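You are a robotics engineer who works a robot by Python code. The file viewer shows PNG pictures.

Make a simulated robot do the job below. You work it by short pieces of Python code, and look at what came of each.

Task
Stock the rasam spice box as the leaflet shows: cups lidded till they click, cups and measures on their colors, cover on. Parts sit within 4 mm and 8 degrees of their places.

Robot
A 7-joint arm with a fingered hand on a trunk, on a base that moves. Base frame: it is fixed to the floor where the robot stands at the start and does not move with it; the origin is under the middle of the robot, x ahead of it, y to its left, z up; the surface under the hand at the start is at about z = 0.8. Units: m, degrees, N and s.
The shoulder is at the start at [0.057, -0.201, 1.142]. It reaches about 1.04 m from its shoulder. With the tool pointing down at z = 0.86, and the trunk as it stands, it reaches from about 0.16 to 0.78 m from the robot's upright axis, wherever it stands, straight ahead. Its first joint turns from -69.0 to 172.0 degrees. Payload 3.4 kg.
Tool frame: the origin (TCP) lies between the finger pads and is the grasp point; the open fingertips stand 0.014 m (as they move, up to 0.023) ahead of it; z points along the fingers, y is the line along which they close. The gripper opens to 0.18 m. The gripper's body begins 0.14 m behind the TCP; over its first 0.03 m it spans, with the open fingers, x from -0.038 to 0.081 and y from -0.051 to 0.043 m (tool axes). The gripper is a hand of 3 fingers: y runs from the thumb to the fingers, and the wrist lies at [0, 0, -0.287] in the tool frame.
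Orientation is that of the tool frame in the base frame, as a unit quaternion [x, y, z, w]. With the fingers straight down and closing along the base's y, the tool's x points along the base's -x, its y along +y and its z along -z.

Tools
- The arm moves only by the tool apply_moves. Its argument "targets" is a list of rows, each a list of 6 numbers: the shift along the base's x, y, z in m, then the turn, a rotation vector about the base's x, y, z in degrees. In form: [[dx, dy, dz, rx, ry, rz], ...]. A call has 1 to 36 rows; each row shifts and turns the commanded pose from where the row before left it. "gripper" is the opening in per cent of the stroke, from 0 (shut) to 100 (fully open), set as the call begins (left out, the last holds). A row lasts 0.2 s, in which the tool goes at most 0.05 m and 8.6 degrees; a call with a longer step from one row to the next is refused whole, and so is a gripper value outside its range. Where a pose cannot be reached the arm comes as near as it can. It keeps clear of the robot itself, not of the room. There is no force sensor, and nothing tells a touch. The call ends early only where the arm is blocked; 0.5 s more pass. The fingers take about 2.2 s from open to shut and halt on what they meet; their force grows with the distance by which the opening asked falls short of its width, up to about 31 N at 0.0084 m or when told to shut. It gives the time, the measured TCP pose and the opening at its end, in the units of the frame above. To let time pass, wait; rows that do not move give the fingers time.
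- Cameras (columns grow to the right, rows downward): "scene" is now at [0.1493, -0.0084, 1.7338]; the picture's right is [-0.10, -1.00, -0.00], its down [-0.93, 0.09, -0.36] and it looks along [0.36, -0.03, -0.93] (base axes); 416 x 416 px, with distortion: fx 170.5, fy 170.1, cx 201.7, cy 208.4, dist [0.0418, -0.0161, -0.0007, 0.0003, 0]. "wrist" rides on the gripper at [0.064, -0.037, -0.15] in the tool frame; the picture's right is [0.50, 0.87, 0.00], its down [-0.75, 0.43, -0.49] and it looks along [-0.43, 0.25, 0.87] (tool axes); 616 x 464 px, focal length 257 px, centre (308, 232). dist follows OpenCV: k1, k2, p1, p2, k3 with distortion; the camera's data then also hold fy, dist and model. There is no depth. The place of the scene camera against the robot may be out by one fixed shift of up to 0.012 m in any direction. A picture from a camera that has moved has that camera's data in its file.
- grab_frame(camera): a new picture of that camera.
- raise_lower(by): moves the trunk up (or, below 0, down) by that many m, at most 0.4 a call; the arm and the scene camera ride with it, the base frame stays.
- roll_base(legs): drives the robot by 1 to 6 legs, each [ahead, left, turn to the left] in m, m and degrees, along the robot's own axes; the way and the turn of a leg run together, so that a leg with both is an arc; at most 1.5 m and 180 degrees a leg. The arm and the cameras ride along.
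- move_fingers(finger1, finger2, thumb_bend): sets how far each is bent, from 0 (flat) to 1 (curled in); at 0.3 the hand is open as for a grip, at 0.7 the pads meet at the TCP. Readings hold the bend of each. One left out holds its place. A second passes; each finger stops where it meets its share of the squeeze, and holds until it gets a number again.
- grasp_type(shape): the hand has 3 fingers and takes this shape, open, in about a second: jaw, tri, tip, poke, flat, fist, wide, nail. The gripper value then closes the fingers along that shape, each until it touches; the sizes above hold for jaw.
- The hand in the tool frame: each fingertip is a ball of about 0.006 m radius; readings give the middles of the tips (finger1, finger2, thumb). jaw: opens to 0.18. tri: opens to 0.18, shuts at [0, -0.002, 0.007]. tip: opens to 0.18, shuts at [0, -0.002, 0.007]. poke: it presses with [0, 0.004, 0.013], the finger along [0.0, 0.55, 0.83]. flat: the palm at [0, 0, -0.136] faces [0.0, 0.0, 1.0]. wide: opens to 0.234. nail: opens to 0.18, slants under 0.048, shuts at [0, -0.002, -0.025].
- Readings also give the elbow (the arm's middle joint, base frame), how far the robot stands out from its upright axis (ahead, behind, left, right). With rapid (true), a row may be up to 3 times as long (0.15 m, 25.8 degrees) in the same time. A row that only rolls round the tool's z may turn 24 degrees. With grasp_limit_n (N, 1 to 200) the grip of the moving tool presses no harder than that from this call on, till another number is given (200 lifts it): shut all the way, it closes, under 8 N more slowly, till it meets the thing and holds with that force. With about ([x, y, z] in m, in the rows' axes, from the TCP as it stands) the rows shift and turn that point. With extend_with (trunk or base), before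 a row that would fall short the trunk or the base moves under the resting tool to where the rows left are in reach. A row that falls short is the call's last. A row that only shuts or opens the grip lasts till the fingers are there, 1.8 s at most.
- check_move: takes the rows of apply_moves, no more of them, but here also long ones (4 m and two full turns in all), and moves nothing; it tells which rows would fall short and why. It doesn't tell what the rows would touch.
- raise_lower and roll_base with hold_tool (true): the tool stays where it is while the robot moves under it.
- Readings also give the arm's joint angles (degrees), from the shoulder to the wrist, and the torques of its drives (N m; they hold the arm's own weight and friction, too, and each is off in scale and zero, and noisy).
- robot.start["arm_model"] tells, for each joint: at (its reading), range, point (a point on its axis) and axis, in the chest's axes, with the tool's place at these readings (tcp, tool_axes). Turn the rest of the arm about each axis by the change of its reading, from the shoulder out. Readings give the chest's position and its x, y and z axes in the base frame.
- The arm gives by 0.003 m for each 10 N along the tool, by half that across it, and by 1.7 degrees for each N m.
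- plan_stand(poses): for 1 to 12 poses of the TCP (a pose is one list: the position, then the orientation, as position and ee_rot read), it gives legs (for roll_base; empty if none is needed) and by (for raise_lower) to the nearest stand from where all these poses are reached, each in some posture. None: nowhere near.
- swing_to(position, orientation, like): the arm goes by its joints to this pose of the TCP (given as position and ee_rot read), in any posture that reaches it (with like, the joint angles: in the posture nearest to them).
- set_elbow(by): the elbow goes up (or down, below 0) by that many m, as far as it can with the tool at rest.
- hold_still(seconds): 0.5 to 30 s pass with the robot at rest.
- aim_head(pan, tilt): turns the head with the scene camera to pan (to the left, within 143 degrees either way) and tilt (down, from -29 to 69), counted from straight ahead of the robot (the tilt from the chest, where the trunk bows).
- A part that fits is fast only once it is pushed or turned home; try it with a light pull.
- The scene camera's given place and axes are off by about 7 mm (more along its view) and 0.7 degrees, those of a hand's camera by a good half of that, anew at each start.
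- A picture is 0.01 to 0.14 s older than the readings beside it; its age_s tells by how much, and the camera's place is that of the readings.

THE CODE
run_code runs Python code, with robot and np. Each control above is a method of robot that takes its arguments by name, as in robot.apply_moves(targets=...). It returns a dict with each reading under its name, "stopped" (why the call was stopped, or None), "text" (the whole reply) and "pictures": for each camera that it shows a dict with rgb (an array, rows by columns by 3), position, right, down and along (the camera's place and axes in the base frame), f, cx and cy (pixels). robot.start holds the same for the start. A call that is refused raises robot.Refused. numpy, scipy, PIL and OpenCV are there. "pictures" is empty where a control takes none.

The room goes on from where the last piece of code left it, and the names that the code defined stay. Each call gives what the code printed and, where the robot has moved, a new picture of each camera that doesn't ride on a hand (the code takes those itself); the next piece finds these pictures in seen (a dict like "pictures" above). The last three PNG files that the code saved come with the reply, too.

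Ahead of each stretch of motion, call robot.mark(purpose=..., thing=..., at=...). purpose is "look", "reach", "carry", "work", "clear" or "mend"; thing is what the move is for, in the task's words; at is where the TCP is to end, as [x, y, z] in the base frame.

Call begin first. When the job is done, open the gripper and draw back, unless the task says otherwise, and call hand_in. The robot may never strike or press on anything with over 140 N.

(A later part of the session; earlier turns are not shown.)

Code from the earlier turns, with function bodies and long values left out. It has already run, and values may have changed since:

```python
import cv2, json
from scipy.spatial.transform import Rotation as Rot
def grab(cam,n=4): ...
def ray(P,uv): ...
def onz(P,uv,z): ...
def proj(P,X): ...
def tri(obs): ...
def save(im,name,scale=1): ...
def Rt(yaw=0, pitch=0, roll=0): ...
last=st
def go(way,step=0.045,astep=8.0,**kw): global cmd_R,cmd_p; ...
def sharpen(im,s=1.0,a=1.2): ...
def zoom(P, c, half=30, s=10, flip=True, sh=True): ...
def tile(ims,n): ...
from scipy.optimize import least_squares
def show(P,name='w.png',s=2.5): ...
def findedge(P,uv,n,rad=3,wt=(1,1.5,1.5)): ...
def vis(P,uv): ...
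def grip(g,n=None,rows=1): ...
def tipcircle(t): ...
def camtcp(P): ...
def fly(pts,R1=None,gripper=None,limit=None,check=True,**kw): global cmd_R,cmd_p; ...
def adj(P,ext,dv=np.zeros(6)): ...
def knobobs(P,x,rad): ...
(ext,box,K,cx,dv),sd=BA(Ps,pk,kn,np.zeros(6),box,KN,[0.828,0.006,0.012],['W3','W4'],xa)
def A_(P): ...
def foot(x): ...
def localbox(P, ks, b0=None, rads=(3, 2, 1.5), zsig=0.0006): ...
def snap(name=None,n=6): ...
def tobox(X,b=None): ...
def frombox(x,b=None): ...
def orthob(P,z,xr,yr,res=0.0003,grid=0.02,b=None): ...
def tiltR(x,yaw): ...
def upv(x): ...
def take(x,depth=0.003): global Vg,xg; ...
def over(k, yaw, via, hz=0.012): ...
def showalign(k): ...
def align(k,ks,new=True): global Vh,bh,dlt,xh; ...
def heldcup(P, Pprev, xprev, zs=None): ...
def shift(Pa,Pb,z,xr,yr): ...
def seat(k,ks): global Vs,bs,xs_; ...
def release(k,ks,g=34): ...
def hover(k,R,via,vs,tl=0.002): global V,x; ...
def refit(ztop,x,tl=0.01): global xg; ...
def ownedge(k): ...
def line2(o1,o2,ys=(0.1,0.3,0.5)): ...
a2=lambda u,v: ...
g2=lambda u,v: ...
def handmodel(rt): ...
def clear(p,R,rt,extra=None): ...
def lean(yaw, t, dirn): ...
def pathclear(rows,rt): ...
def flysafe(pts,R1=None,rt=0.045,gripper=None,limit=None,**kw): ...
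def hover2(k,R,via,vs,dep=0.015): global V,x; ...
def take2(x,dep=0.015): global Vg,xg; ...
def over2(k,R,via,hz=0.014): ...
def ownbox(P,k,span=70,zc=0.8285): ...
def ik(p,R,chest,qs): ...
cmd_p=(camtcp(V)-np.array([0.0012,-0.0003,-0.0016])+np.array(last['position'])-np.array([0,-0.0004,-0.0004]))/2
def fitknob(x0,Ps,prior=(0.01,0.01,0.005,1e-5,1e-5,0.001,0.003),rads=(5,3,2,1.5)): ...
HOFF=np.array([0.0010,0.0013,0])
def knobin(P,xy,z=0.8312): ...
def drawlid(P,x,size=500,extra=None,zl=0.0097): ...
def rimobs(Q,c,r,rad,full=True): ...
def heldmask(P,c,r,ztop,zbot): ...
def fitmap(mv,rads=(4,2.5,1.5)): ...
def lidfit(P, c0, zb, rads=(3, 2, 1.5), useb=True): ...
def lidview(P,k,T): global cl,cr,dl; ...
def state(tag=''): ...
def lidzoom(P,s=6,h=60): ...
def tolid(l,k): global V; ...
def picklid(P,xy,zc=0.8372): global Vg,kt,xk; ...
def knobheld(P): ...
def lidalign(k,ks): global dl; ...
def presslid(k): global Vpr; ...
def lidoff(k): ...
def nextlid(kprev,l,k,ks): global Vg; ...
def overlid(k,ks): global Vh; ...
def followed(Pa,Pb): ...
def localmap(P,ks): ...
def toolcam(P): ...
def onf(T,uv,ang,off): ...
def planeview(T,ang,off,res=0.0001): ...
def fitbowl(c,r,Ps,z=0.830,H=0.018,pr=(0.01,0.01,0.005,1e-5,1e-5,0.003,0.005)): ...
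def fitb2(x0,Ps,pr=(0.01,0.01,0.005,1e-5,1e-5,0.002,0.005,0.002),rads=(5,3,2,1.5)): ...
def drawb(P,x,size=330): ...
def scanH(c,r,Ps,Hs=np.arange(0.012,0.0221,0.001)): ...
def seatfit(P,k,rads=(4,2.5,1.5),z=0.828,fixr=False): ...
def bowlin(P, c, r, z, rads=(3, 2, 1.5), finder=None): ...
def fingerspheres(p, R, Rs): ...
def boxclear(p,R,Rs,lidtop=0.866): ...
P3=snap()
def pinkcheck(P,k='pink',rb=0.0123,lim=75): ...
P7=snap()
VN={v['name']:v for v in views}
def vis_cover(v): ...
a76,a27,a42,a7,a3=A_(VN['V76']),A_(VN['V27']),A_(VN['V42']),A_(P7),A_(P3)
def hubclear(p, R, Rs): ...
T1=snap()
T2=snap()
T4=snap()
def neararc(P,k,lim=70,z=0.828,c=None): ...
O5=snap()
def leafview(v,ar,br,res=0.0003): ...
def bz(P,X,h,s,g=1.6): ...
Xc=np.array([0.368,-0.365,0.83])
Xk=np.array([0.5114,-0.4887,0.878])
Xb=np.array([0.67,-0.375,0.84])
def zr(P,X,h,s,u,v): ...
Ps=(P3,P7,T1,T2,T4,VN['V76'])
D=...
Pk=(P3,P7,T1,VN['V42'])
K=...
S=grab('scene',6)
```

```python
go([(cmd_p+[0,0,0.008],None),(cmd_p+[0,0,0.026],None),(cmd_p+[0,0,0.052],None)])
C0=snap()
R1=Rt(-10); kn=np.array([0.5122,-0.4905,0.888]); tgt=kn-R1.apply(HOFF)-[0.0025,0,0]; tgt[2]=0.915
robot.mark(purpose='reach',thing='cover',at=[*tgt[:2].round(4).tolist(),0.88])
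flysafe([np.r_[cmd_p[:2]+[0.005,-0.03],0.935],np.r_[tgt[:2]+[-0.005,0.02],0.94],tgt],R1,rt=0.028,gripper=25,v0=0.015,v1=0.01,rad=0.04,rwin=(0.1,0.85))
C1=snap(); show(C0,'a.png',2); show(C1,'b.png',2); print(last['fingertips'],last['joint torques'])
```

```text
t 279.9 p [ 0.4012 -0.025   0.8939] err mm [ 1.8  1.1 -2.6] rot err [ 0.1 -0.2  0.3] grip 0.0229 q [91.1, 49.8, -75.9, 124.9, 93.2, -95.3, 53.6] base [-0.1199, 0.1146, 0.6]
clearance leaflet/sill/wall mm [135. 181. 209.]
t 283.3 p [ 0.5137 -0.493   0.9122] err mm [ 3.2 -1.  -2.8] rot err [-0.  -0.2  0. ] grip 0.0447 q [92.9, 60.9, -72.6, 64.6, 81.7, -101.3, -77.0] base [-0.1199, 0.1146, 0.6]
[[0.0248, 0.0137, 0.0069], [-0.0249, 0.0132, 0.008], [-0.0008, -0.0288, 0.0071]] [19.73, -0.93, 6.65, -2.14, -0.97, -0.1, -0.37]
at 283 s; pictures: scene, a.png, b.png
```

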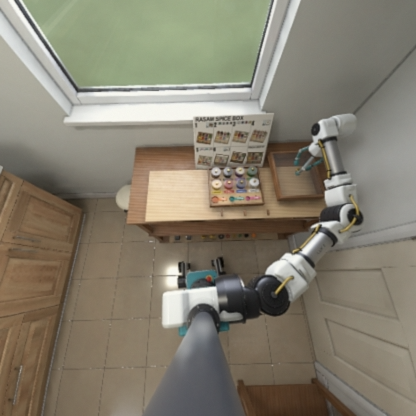

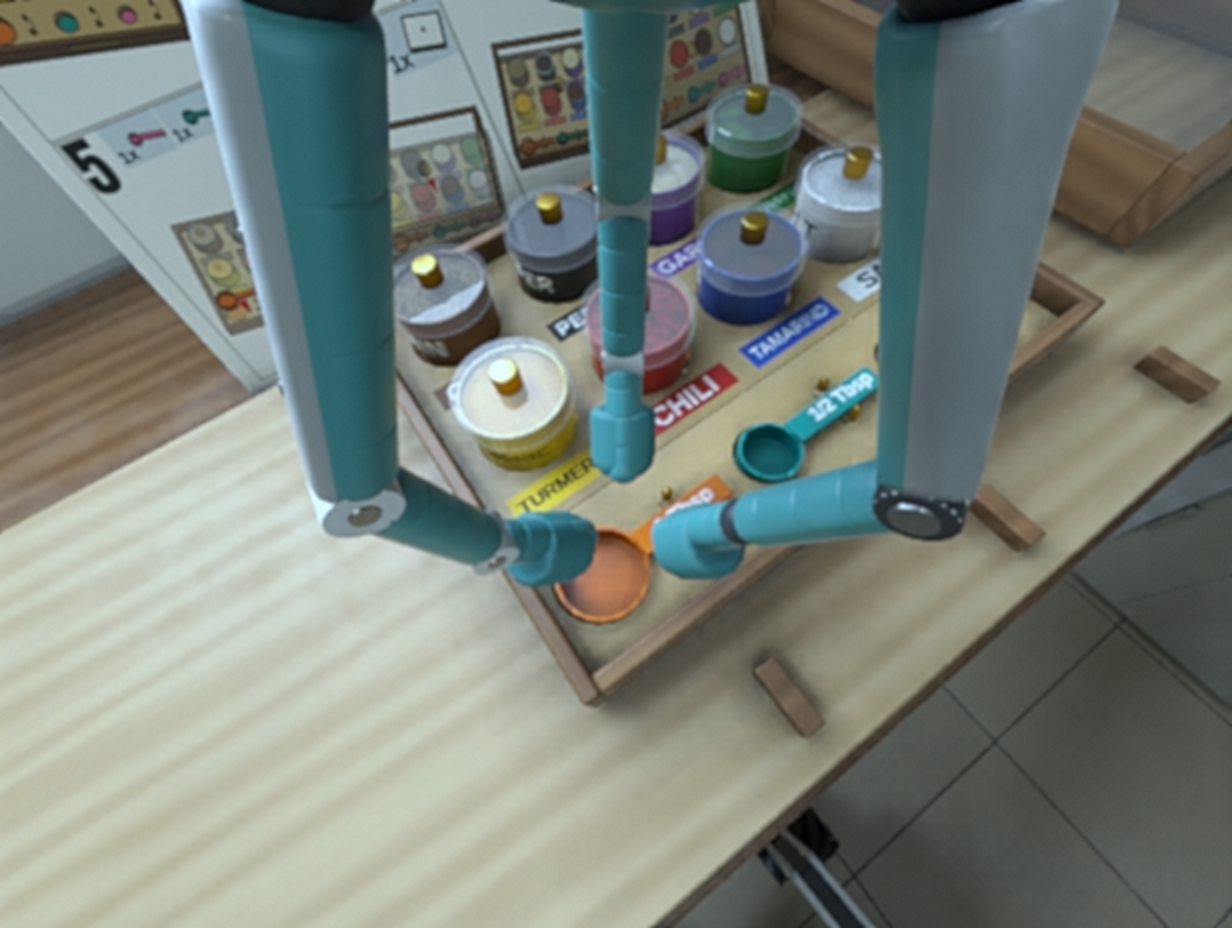

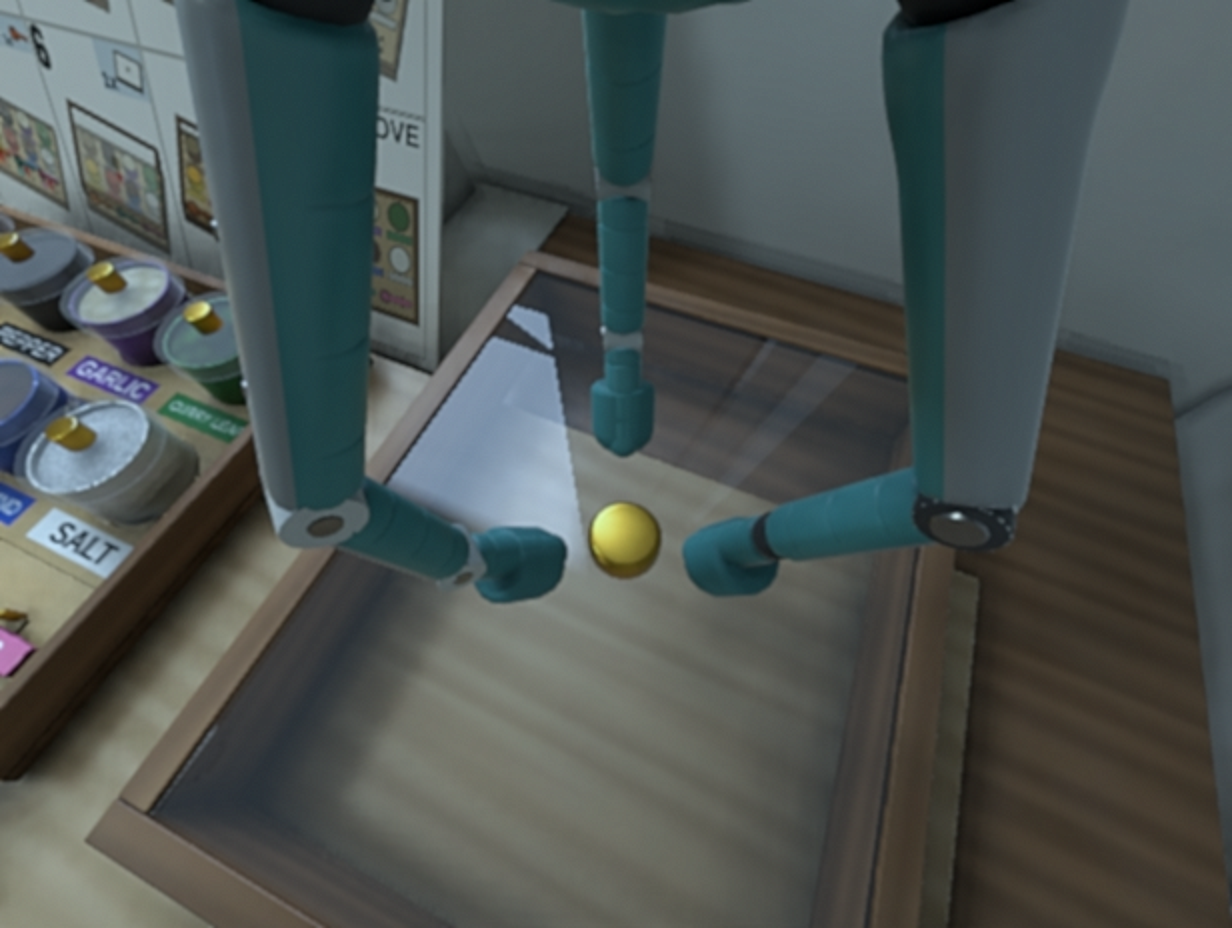

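```python
save(orthob(A_(C1),0.861,(-0.17,0.18),(-0.5,-0.21),0.0003,0.02),'a.png')
save(bz(C1,np.array([0.5122,-0.4905,0.882]),30,12,1.2),'b.png')
```

```text
at 283 s; pictures: a.png, b.png
```

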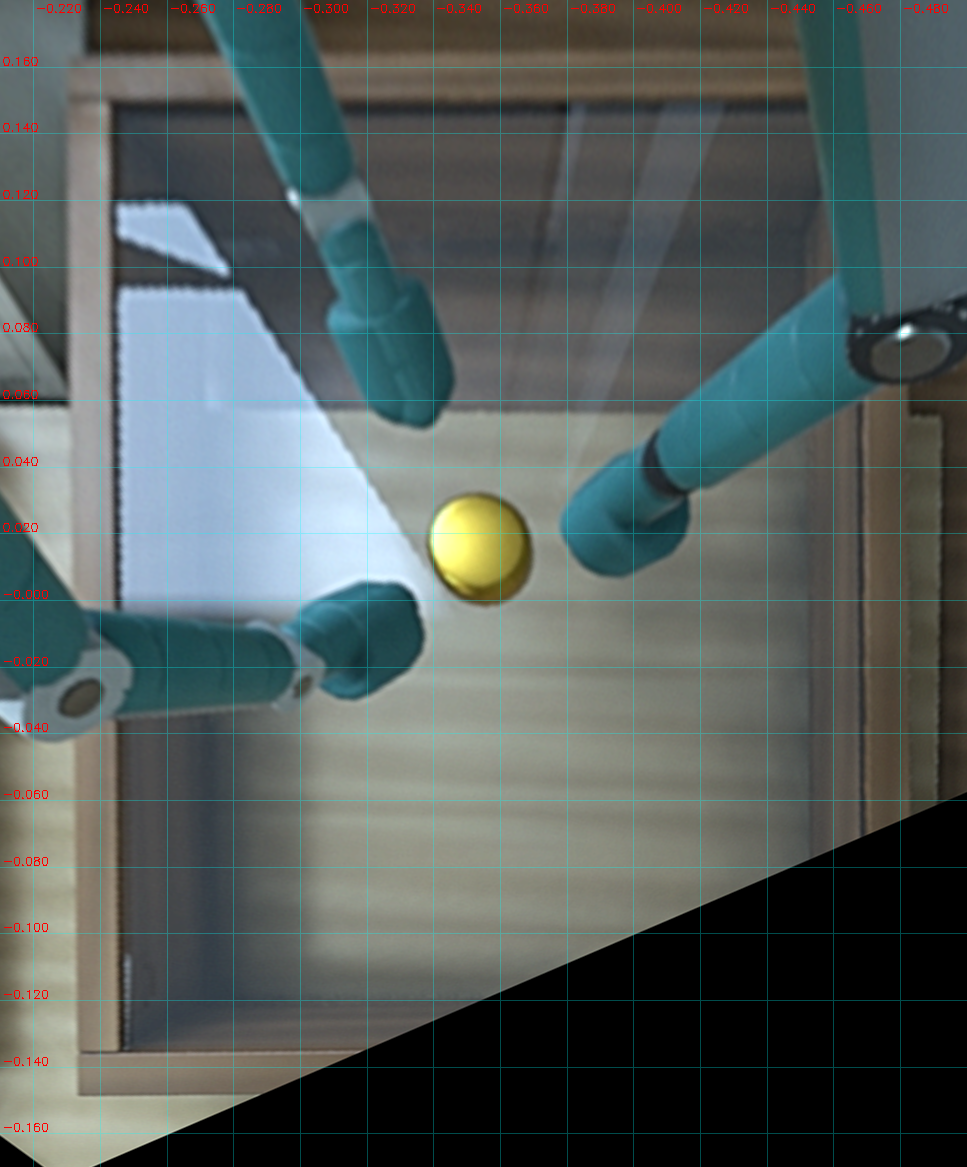

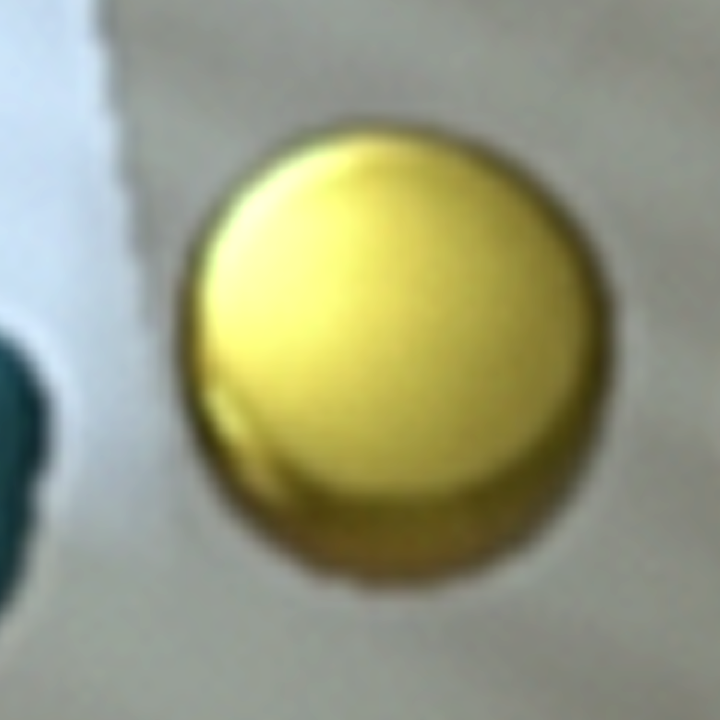

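```python
Xz=np.array([0.5122,-0.4905,0.882]); Q,uv=zr(C1,Xz,30,12,397,356); kc=onz(Q,uv,0.882); print(kc,tobox(kc))
e=kc-(camtcp(C1)+C1['tR'].apply(HOFF)); print(e,camtcp(C1))
d=np.r_[e[:2],0]; dz=0.8785-camtcp(C1)[2]; print(dz)
assert abs(d).max()<0.005
go([(cmd_p+d+[0,0,dz*0.3],None),(cmd_p+d+[0,0,dz*0.7],None),(cmd_p+d+[0,0,dz],None)])
C2=snap(); save(tile([lidzoom(C1,5,80),lidzoom(C2,5,80)],2),'z.png'); save(bz(C2,kc,30,12,1.2),'b.png'); print(camtcp(C2),last['joint torques'])
```

```text
[ 0.5132 -0.4926  0.882 ] [ 0.0072 -0.3575  0.882 ]
[-0.0019 -0.0019 -0.03  ] [ 0.5159 -0.4921  0.912 ]
-0.03346916262583932
t 285.1 p [ 0.5115 -0.4926  0.8793] err mm [ 3.   1.3 -2.2] rot err [ 0.1 -0.1  0. ] grip 0.0447 q [91.6, 62.3, -75.6, 66.4, 83.4, -97.5, -76.3] base [-0.1199, 0.1146, 0.6]
[ 0.5127 -0.4926  0.8791] [19.19, 0.24, 6.73, -2.27, -1.02, -0.18, -0.24]
at 285 s; pictures: scene, z.png, b.png
```

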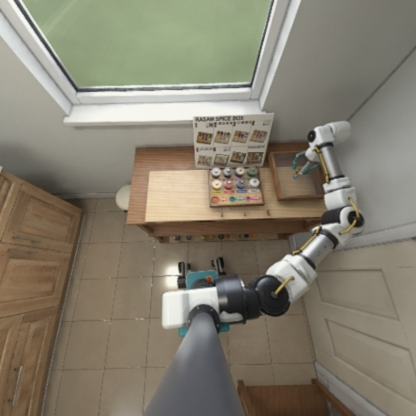

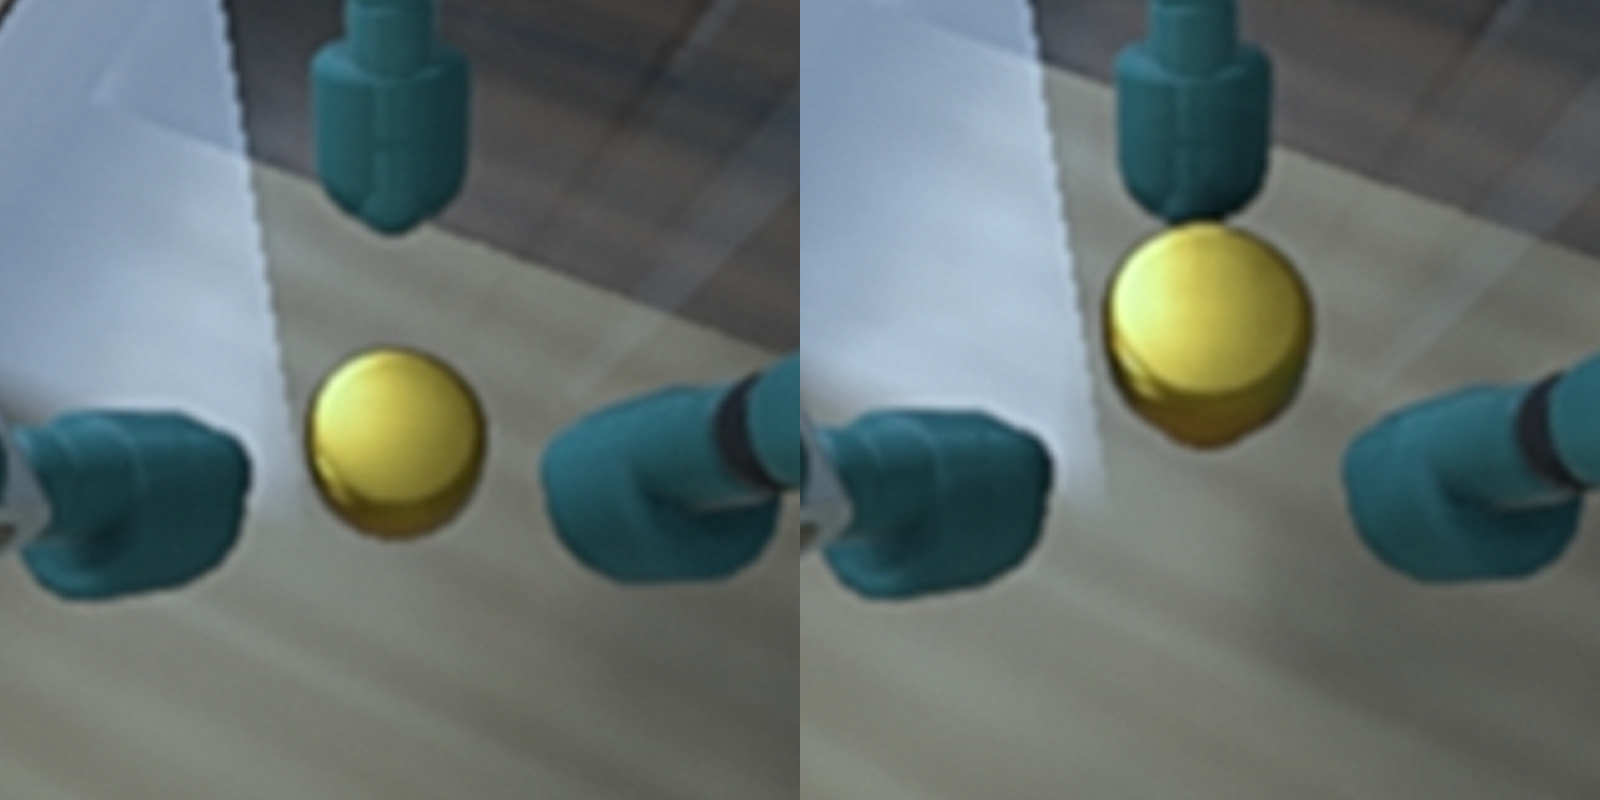

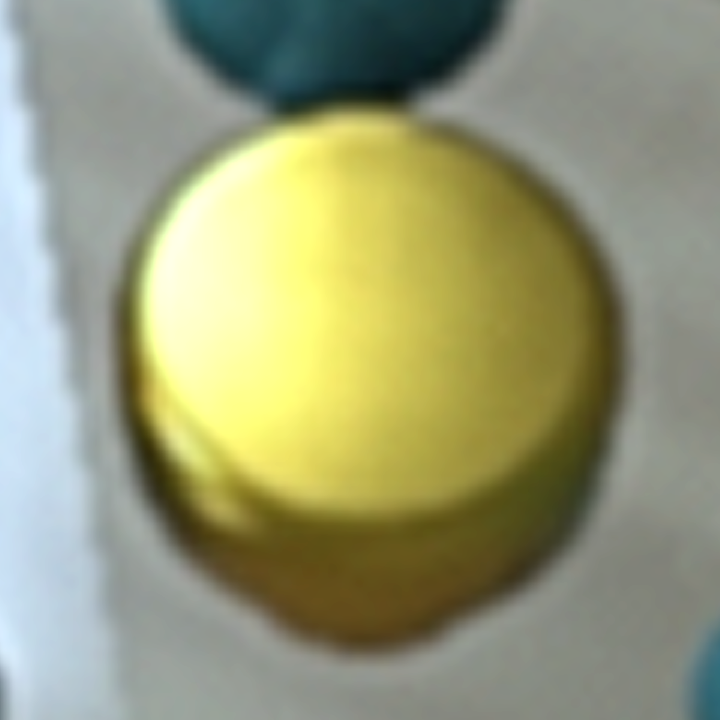

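```python
r=grip(0,30); print(r['bend'],tipcircle(r['fingertips']))
C3=snap(); show(C3,'a.png',2); save(tile([lidzoom(C2,5,80),lidzoom(C3,5,80)],2),'z.png')
def rectpts(x,a,b,side,t,dz=0):
    # x: cx,cy,cz,rx,ry,rz ; side 0:+a 1:+b 2:-a 3:-b ; t in -1..1
    L={0:np.c_[a+0*t,b*t],1:np.c_[a*t,b+0*t],2:np.c_[-a+0*t,b*t],3:np.c_[a*t,-b+0*t]}[side]
    R=Rot.from_rotvec([x[3],x[4],0])*Rot.from_euler('z',x[5]); return R.apply(np.c_[L,0*t+dz])+x[:3]
def rectobs(Q,x,a,b,side,rad,dz=0,n=40,thr=3):
    t=np.linspace(-0.95,0.95,n); X=rectpts(x,a,b,side,t,dz); uv=proj(Q,X); u2=proj(Q,rectpts(x,a,b,side,t+0.01,dz))
    ok=(uv>-5000).all(1)&(u2>-5000).all(1); ok[ok]=vis(Q,uv[ok]); t,uv,u2=t[ok],uv[ok],u2[ok]
    if len(t)<3: return t[:0],uv[:0],uv[:0]
    d=u2-uv; d/=np.linalg.norm(d,axis=1,keepdims=True); nn=np.c_[d[:,1],-d[:,0]]
    e,g=findedge(Q,uv,nn,rad); ok=g>thr; return t[ok],e[ok],nn[ok]
def coverfit(Ps,x0,dims,free=(0,1,5),fitdims=False,rads=(4,2.5,1.5),use=None,verbose=True):
    x=np.array(x0,float); dims=np.array(dims,float); free=list(free)
    for rad in rads:
        D=[]
        for Q in Ps:
            for w in (0,1):
                for s in range(4):
                    if use is not None and (w,s) not in use: continue
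                    t,e,n=rectobs(Q,x,*dims[2*w:2*w+2],s,rad)
                    if len(t): D.append((Q,w,s,t,e,n))
        def un(u):
            y=x.copy(); y[free]+=u[:len(free)]; return y,dims+(u[len(free):] if fitdims else 0)
        def parts(u):
            y,dm=un(u); return [((proj(Q,rectpts(y,*dm[2*w:2*w+2],s,t))-e)*n).sum(1) for Q,w,s,t,e,n in D]
        o=least_squares(lambda u:np.r_[np.concatenate(parts(u)),u*20],np.zeros(len(free)+4*fitdims),loss='cauchy',f_scale=0.4,x_scale=0.001); pr=parts(o.x); x,dims=un(o.x)
    if verbose:
        print('cover',x[:3],'box',tobox(x[:3])[:2],'tilt',np.degrees(x[3:5]).round(2),'yaw-box',round(np.degrees(x[5]-box[2]),2),'dims',dims)
        print([(w,s,len(t),round(float(np.median(p_)),2),round(float(np.median(abs(p_))),2)) for (Q,w,s,t,e,n),p_ in zip(D,pr)])
    return x,dims
x0=np.r_[kc[:2],0.861,0,0,box[2]+np.radians(0.6)]; dims0=[0.155,0.125,0.143,0.113]
for P in (C1,C2,C3): xc,dm=coverfit([A_(P)],x0,dims0,fitdims=True)
```

```text
t 287.6 p [ 0.5118 -0.4923  0.8793] err mm [ 3.3  1.6 -2.2] rot err [ 0.3 -0.1  0.2] grip 0.0195 q [91.6, 62.5, -75.4, 66.9, 83.6, -97.5, -76.0] base [-0.1199, 0.1146, 0.6]
tips [[0.0089, 0.0045, 0.0065], [-0.0107, 0.0069, 0.0068], [0.0011, -0.0139, 0.0048]]
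[0.68, 0.67, 0.65] (array([-0.0018, -0.0018]), np.float64(0.012438348137664215))
cover [ 0.5143 -0.4917  0.861 ] box [ 0.0082 -0.3566] tilt [0. 0.] yaw-box 0.55 dims [0.1559 0.1251 0.1428 0.1124]
[(0, 0, 26, 0.26, 0.26), (0, 1, 32, 0.0, 0.16), (0, 2, 8, 0.2, 0.2), (0, 3, 2, 0.52, 0.52), (1, 0, 29, -0.67, 0.67), (1, 1, 32, -0.01, 0.21), (1, 2, 12, -0.12, 0.12), (1, 3, 16, -0.01, 0.24)]
cover [ 0.5145 -0.4922  0.861 ] box [ 0.0084 -0.357 ] tilt [0. 0.] yaw-box 0.59 dims [0.1555 0.1244 0.1418 0.112 ]
[(0, 0, 23, 0.16, 0.16), (0, 1, 29, -0.04, 0.15), (0, 2, 5, 0.16, 0.16), (1, 0, 25, -0.43, 0.53), (1, 1, 31, 0.04, 0.14), (1, 2, 11, -0.16, 0.17), (1, 3, 15, 0.07, 0.41)]
cover [ 0.5142 -0.4915  0.861 ] box [ 0.0081 -0.3564] tilt [0. 0.] yaw-box 0.72 dims [0.1579 0.1268 0.1442 0.1144]
[(0, 0, 22, 0.5, 0.99), (0, 1, 26, -0.03, 0.11), (0, 2, 4, 0.2, 0.2), (1, 0, 24, -0.33, 0.44), (1, 1, 27, 0.04, 0.18), (1, 2, 10, -0.07, 0.1), (1, 3, 7, 0.06, 0.13)]
at 288 s; pictures: scene, a.png, z.png
```

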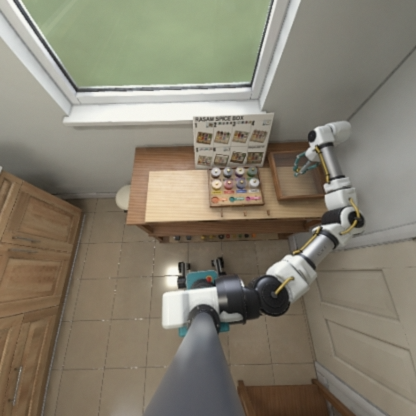

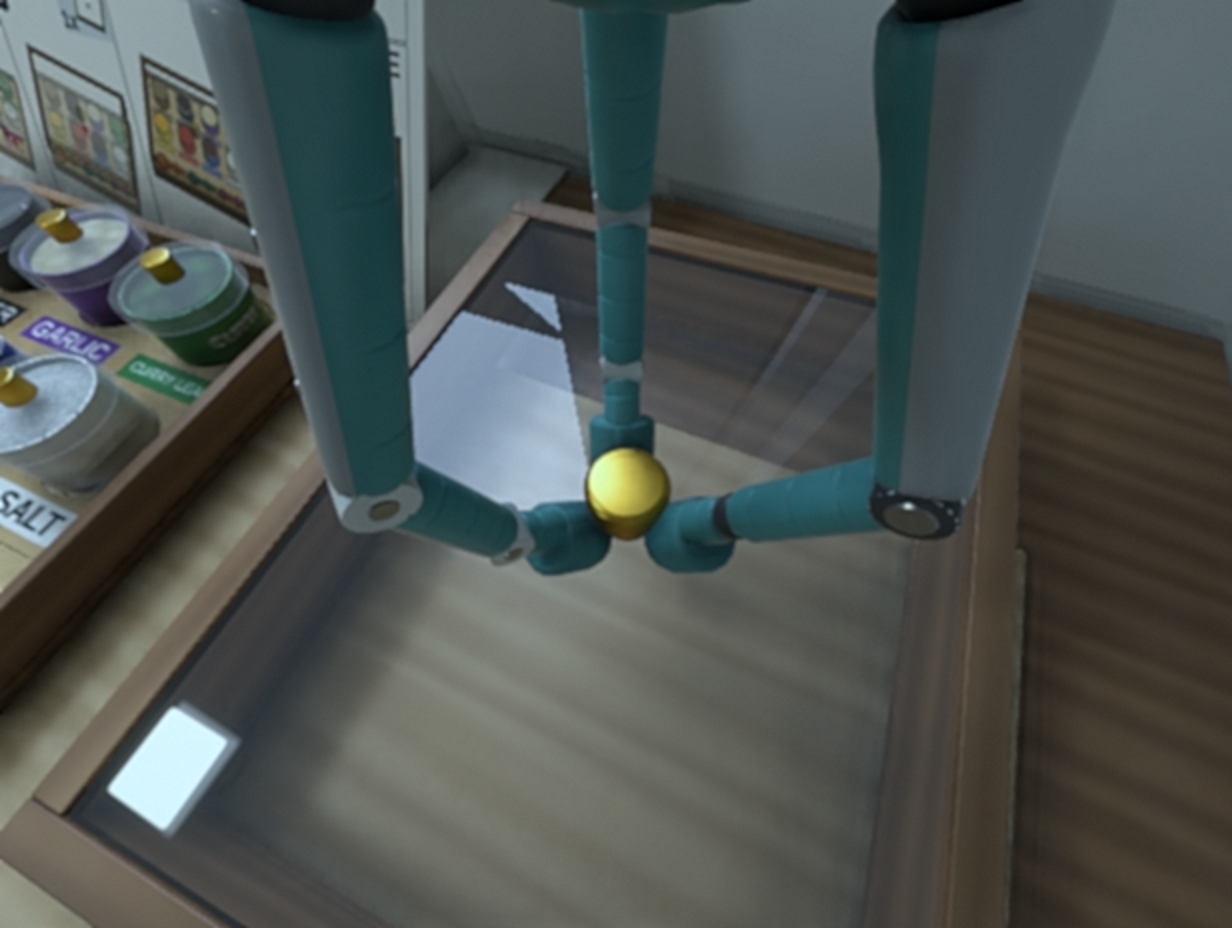

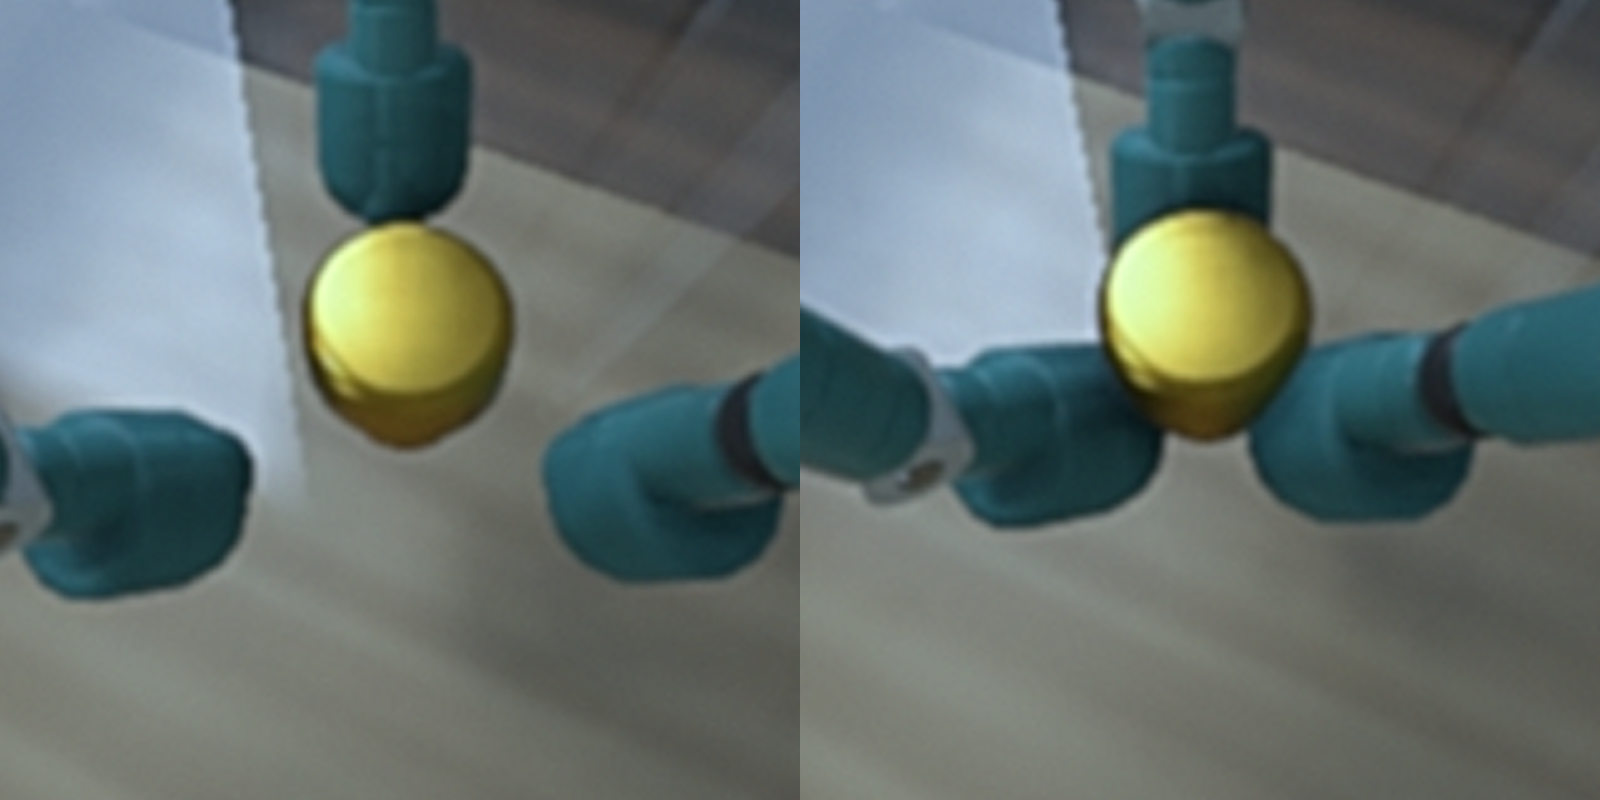

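```python
DM=np.array([0.1553,0.1244,0.1420,0.112])
xc,_=coverfit([A_(C3)],x0+[0,0,0.003,0,0,0],DM,free=range(6))
def intool(P,x): 
    R=Rot.from_rotvec([x[3],x[4],0])*Rot.from_euler('z',x[5]); return P['tR'].inv().apply(x[:3]-camtcp(P)),P['tR'].inv()*R
def fromtool_(P,ht):
    R=P['tR']*ht[1]; zz=R.apply([0,0,1]); ax=np.cross([0,0,1],zz); rv=ax*(np.arcsin(min(1,np.linalg.norm(ax)))/max(np.linalg.norm(ax),1e-12)); yaw=(Rot.from_rotvec(rv).inv()*R).as_rotvec()[2]
    return np.r_[camtcp(P)+P['tR'].apply(ht[0]),rv[:2],yaw]
ht=intool(C3,xc); print(ht[0])
bc=frombox([-0.0413,0,0]); robot.mark(purpose='carry',thing='cover',at=[*bc[:2].round(4).tolist(),0.908])
p0=cmd_p.copy()
fly([p0+[0,0,0.04],p0+[-0.02,0,0.085]],None,v0=0.005,v1=0.01,acc=0.006,vmax=0.025,rad=0.02)
C4=snap(); show(C4,'a.png',2); print(last['fingertips'],last['joint torques'])
xc,_=coverfit([A_(C4)],fromtool_(C4,ht),DM,free=range(6),rads=(6,4,2.5,1.5)); print(intool(C4,xc)[0])
```

```text
cover [ 0.514  -0.4906  0.8649] box [ 0.0079 -0.3554] tilt [-1.09  0.49] yaw-box 1.08 dims [0.1553 0.1244 0.142  0.112 ]
[(0, 0, 23, 0.13, 0.14), (0, 1, 26, -0.05, 0.19), (0, 2, 5, -0.03, 0.13), (0, 3, 4, 0.38, 0.38), (1, 0, 24, -0.73, 0.73), (1, 1, 27, -0.01, 0.1), (1, 2, 10, 0.09, 0.26), (1, 3, 9, -0.03, 0.17)]
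[-0.0027 -0.      0.0149]
t 290.4 p [ 0.4907 -0.4925  0.9678] err mm [2.2 1.4 1.3] rot err [ 0.1 -0.   0.1] grip 0.0202 q [98.2, 63.9, -71.9, 69.7, 83.2, -107.8, -74.9] base [-0.1199, 0.1146, 0.6]
[[0.0084, 0.0063, 0.0065], [-0.0115, 0.0076, 0.0063], [0.0002, -0.0128, 0.005]] [21.11, -2.56, 9.56, -1.45, -1.56, -0.06, -0.26]
cover [ 0.4995 -0.4903  0.9488] box [-0.0067 -0.356 ] tilt [-2.86  2.45] yaw-box 3.36 dims [0.1553 0.1244 0.142  0.112 ]
[(0, 0, 22, 0.42, 0.42), (0, 1, 21, 0.0, 0.7), (0, 2, 5, -0.12, 0.72), (1, 0, 25, -0.36, 0.36), (1, 1, 26, -0.18, 1.15), (1, 2, 6, 0.28, 0.82), (1, 3, 4, 1.54, 1.54)]
[-0.0056  0.0035  0.017 ]
at 290 s; pictures: scene, a.png
```

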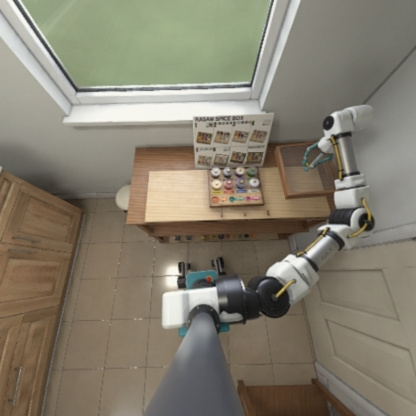

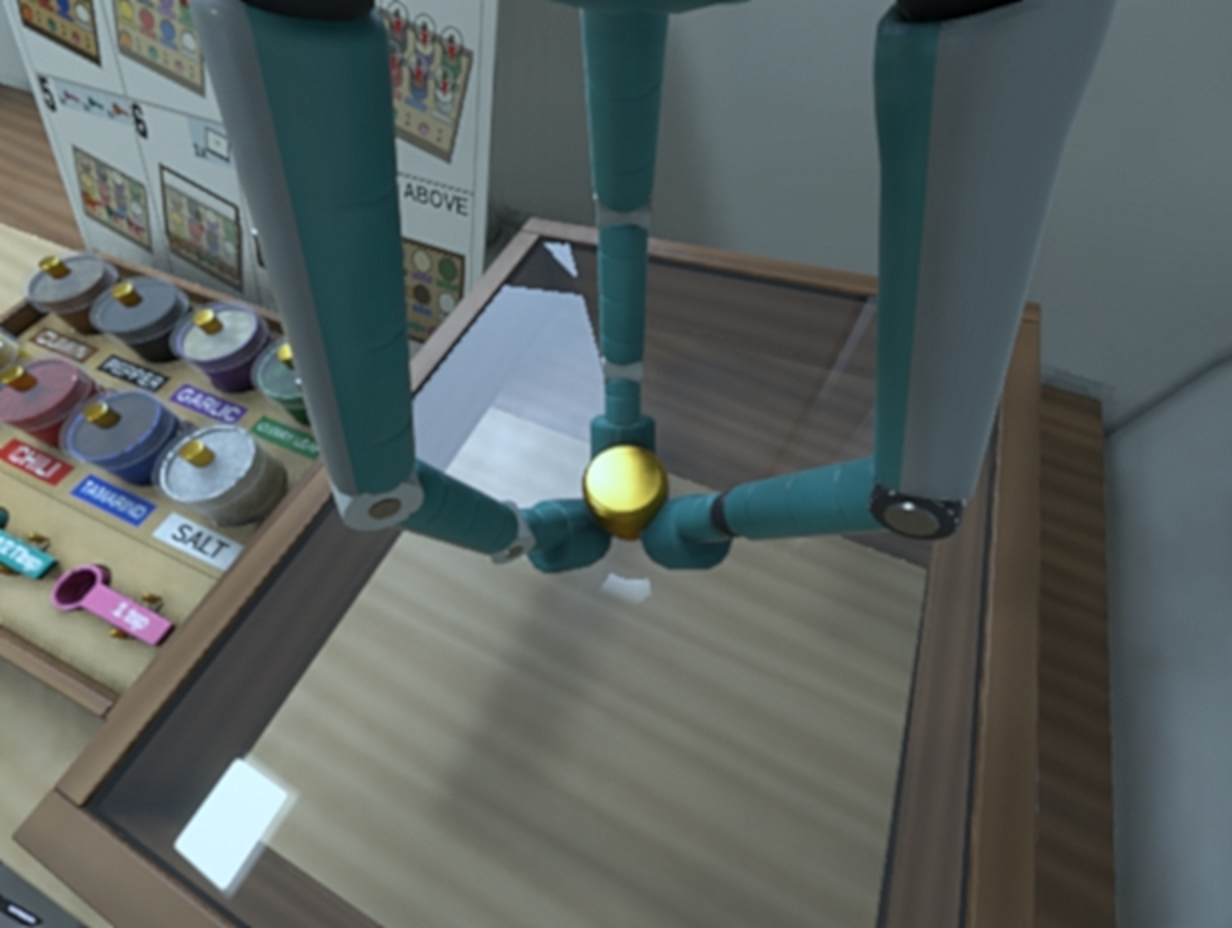

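```python
def cpose(x): return Rot.from_rotvec([x[3],x[4],0])*Rot.from_euler('z',x[5])
def cornerfit(P,x0,pts):
    Q=A_(P); L=np.array([p for p,_ in pts]); U=np.array([g2(*u) for _,u in pts])
    o=least_squares(lambda x:(proj(Q,cpose(x).apply(L)+x[:3])-U).ravel(),x0,x_scale=0.001); print('corner res',o.fun.round(1)); return o.x
a,b,ai,bi=DM
x1=cornerfit(C4,xc,[((a,b,0),(527,218)),((ai,bi,0),(541,235)),((a,-b,0),(1040,305)),((-a,b,0),(14,838)),((-ai,bi,0),(81,806)),((0,0,0.021),(625,486))])
print(x1[:3],np.degrees(x1[3:]))
xc,_=coverfit([A_(C4)],x1,DM,free=range(6),rads=(2.5,2,1.5)); print(intool(C4,xc)[0])
def drawcover(P,x,name='b.png',s=2,extra=()):
    Q=A_(P); im=cv2.resize(np.clip(sharpen(P['rgb'])*1.3,0,255).astype(np.uint8),None,fx=s,fy=s,interpolation=cv2.INTER_CUBIC); t=np.linspace(-1,1,60)
    for xx,aa,bb,dz,col in [(x,DM[0],DM[1],0,(255,0,0)),(x,DM[2],DM[3],0,(255,0,0)),(x,DM[2],DM[3],-0.044,(0,255,0))]+list(extra):
        for sd in range(4):
            for u in proj(Q,rectpts(xx,aa,bb,sd,t,dz)):
                if u[0]>-100: cv2.circle(im,(int(round((u[0]+.5)*s-.5)),int(round((u[1]+.5)*s-.5))),1,col,-1)
    save(np.ascontiguousarray(im[::-1,::-1]),name)
drawcover(C4,xc)
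```

```text
corner res [-2.5  0.3  0.4  0.2  0.8  0.8  0.4  0.2 -0.3 -0.5  0.4 -0.5]
[ 0.4938 -0.4935  0.951 ] [-5.7483  1.5646 -3.2498]
cover [ 0.4943 -0.4938  0.951 ] box [-0.0116 -0.3597] tilt [-5.2   1.73] yaw-box -0.08 dims [0.1553 0.1244 0.142  0.112 ]
[(0, 0, 21, 0.18, 0.23), (0, 1, 25, -0.22, 0.26), (0, 2, 6, 0.04, 0.21), (0, 3, 1, 1.88, 1.88), (1, 0, 21, -0.35, 0.35), (1, 1, 30, 0.05, 0.16), (1, 2, 10, 0.13, 0.4), (1, 3, 13, 0.02, 0.14)]
[-0.0012 -0.0008  0.0148]
at 290 s; pictures: b.png
```

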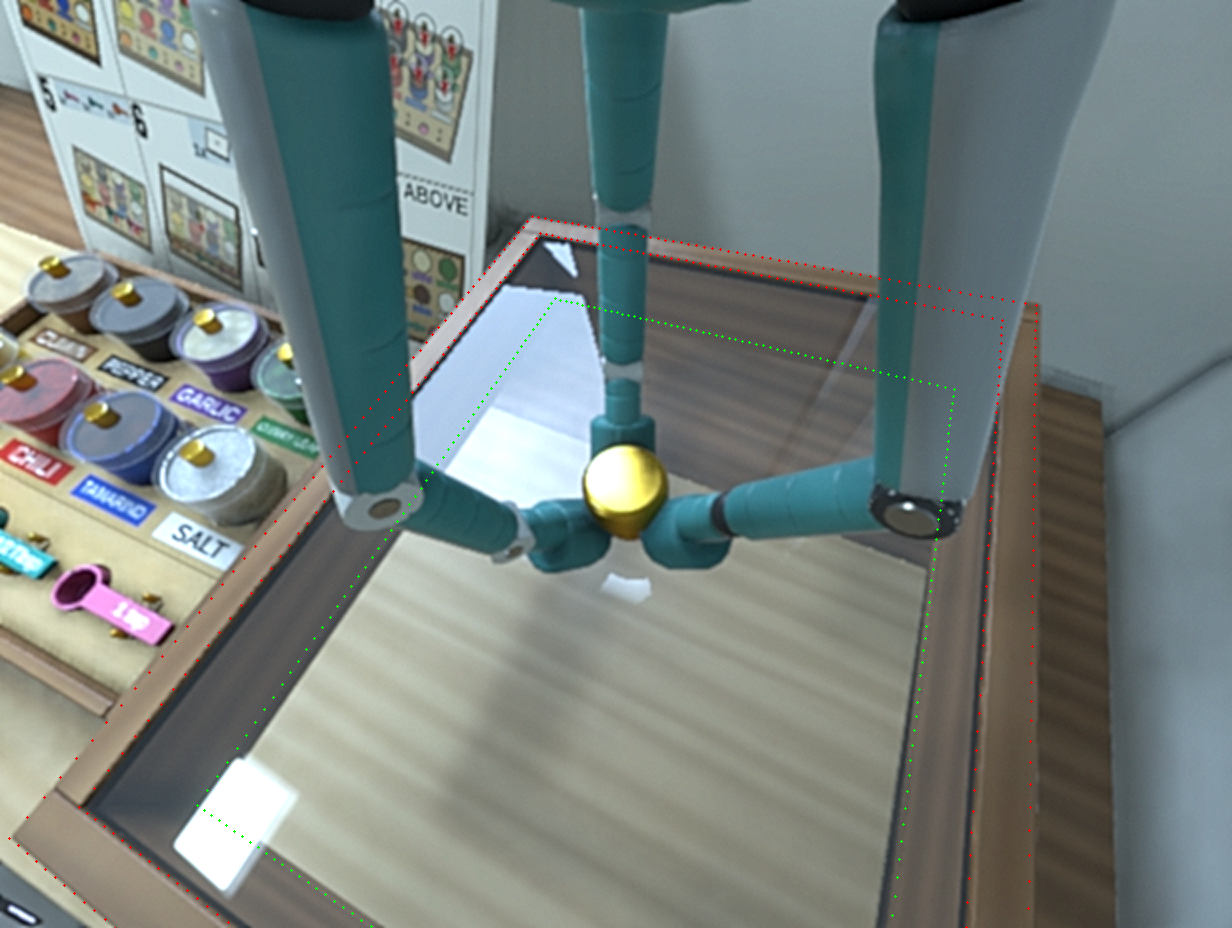

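```python
ht=intool(C4,xc)
xb0=np.r_[frombox([-0.0418,0.0005,0.8425]),0,0,box[2]-np.pi/2]
for nm,Ps_ in (('P3',[P3]),('T4',[T4]),('C0',[C0]),('O5',[O5]),('V76',[VN['V76']]),('V82',[VN['V82']]),('V73',[VN['V73']]),('V60',[VN['V60']])):
    print(nm); coverfit([A_(P) for P in Ps_],xb0,[0.154,0.124,0.147,0.117],rads=(3,2,1.5),fitdims=True)
save(orthob(A_(VN['V82']),0.8425,(-0.18,0.1),(-0.17,0.17),0.00025,0.02),'a.png')
save(orthob(A_(C0),0.8425,(-0.18,0.1),(-0.17,0.17),0.00025,0.02),'c.png')
```

```text
P3
cover [ 0.4841 -0.1332  0.8425] box [-0.0411 -0.0001] tilt [0. 0.] yaw-box -89.9 dims [0.1542 0.1243 0.1467 0.1179]
[(0, 0, 33, 0.1, 0.2), (0, 1, 13, -0.47, 0.97), (0, 2, 14, 0.3, 0.3), (0, 3, 36, -0.07, 0.26), (1, 0, 34, -0.11, 0.24), (1, 1, 11, 0.13, 0.3), (1, 2, 18, -0.6, 0.63), (1, 3, 32, 0.04, 0.2)]
T4
cover [ 0.484  -0.1317  0.8425] box [-0.0413  0.0014] tilt [0. 0.] yaw-box -89.71 dims [0.1542 0.1242 0.1471 0.1175]
[(0, 0, 24, 0.31, 0.48), (0, 1, 15, -0.29, 0.9), (0, 2, 18, 0.0, 0.08), (0, 3, 22, -0.03, 0.17), (1, 0, 18, -0.19, 0.71), (1, 1, 14, 0.32, 0.9), (1, 2, 15, -0.01, 0.1), (1, 3, 21, -0.02, 0.29)]
C0
cover [ 0.4847 -0.1324  0.8425] box [-0.0405  0.0007] tilt [0. 0.] yaw-box -89.75 dims [0.1556 0.1251 0.1485 0.1182]
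[(0, 0, 16, 0.14, 0.44), (0, 1, 25, -0.05, 1.0), (0, 2, 20, 0.07, 0.14), (0, 3, 10, -0.1, 0.21), (1, 0, 13, -0.11, 0.61), (1, 1, 22, 0.11, 0.43), (1, 2, 23, 0.0, 0.07), (1, 3, 9, -0.03, 0.34)]
O5
cover [ 0.4839 -0.1321  0.8425] box [-0.0413  0.001 ] tilt [0. 0.] yaw-box -90.05 dims [0.1545 0.1254 0.1475 0.1184]
[(0, 0, 6, 0.42, 0.52), (0, 1, 22, -0.66, 0.7), (0, 2, 8, 0.02, 0.08), (0, 3, 10, -0.06, 0.27), (1, 0, 8, -0.57, 0.57), (1, 1, 20, 0.58, 0.82), (1, 2, 11, 0.0, 0.07), (1, 3, 7, 0.19, 0.19)]
V76
cover [ 0.4832 -0.1326  0.8425] box [-0.042   0.0004] tilt [0. 0.] yaw-box -89.95 dims [0.1544 0.1244 0.1464 0.1177]
[(0, 0, 17, 0.08, 0.28), (0, 1, 19, -0.05, 0.39), (0, 3, 11, 0.01, 0.21), (1, 0, 20, 0.03, 0.09), (1, 1, 19, 0.01, 0.43), (1, 3, 11, 0.05, 0.09)]
V82
cover [ 0.4846 -0.1324  0.8425] box [-0.0406  0.0007] tilt [0. 0.] yaw-box -90.01 dims [0.1541 0.1238 0.1471 0.1173]
[(0, 0, 22, 0.14, 0.18), (0, 1, 22, -0.15, 0.54), (0, 2, 16, 0.02, 0.15), (0, 3, 20, 0.02, 0.12), (1, 0, 22, -0.32, 0.65), (1, 1, 21, 0.13, 0.68), (1, 2, 16, -0.18, 0.3), (1, 3, 21, 0.01, 0.06)]
V73
cover [ 0.478  -0.1321  0.8425] box [-0.0472  0.0006] tilt [0. 0.] yaw-box -89.64 dims [0.1551 0.1308 0.1476 0.1237]
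[(0, 0, 6, 0.24, 0.24), (0, 1, 29, 0.03, 0.15), (0, 2, 22, 0.02, 0.08), (1, 0, 6, -0.27, 0.27), (1, 1, 27, 0.03, 0.22), (1, 2, 23, -0.06, 0.2)]
V60
cover [ 0.4933 -0.134   0.8425] box [-0.0319 -0.0005] tilt [0. 0.] yaw-box -89.85 dims [0.1537 0.1154 0.1462 0.1087]
[(0, 0, 24, -0.04, 0.16), (0, 1, 27, -0.02, 0.19), (0, 3, 8, -0.02, 0.08), (1, 0, 25, 0.02, 0.09), (1, 1, 25, -0.04, 0.18)]
at 290 s; pictures: a.png, c.png
```

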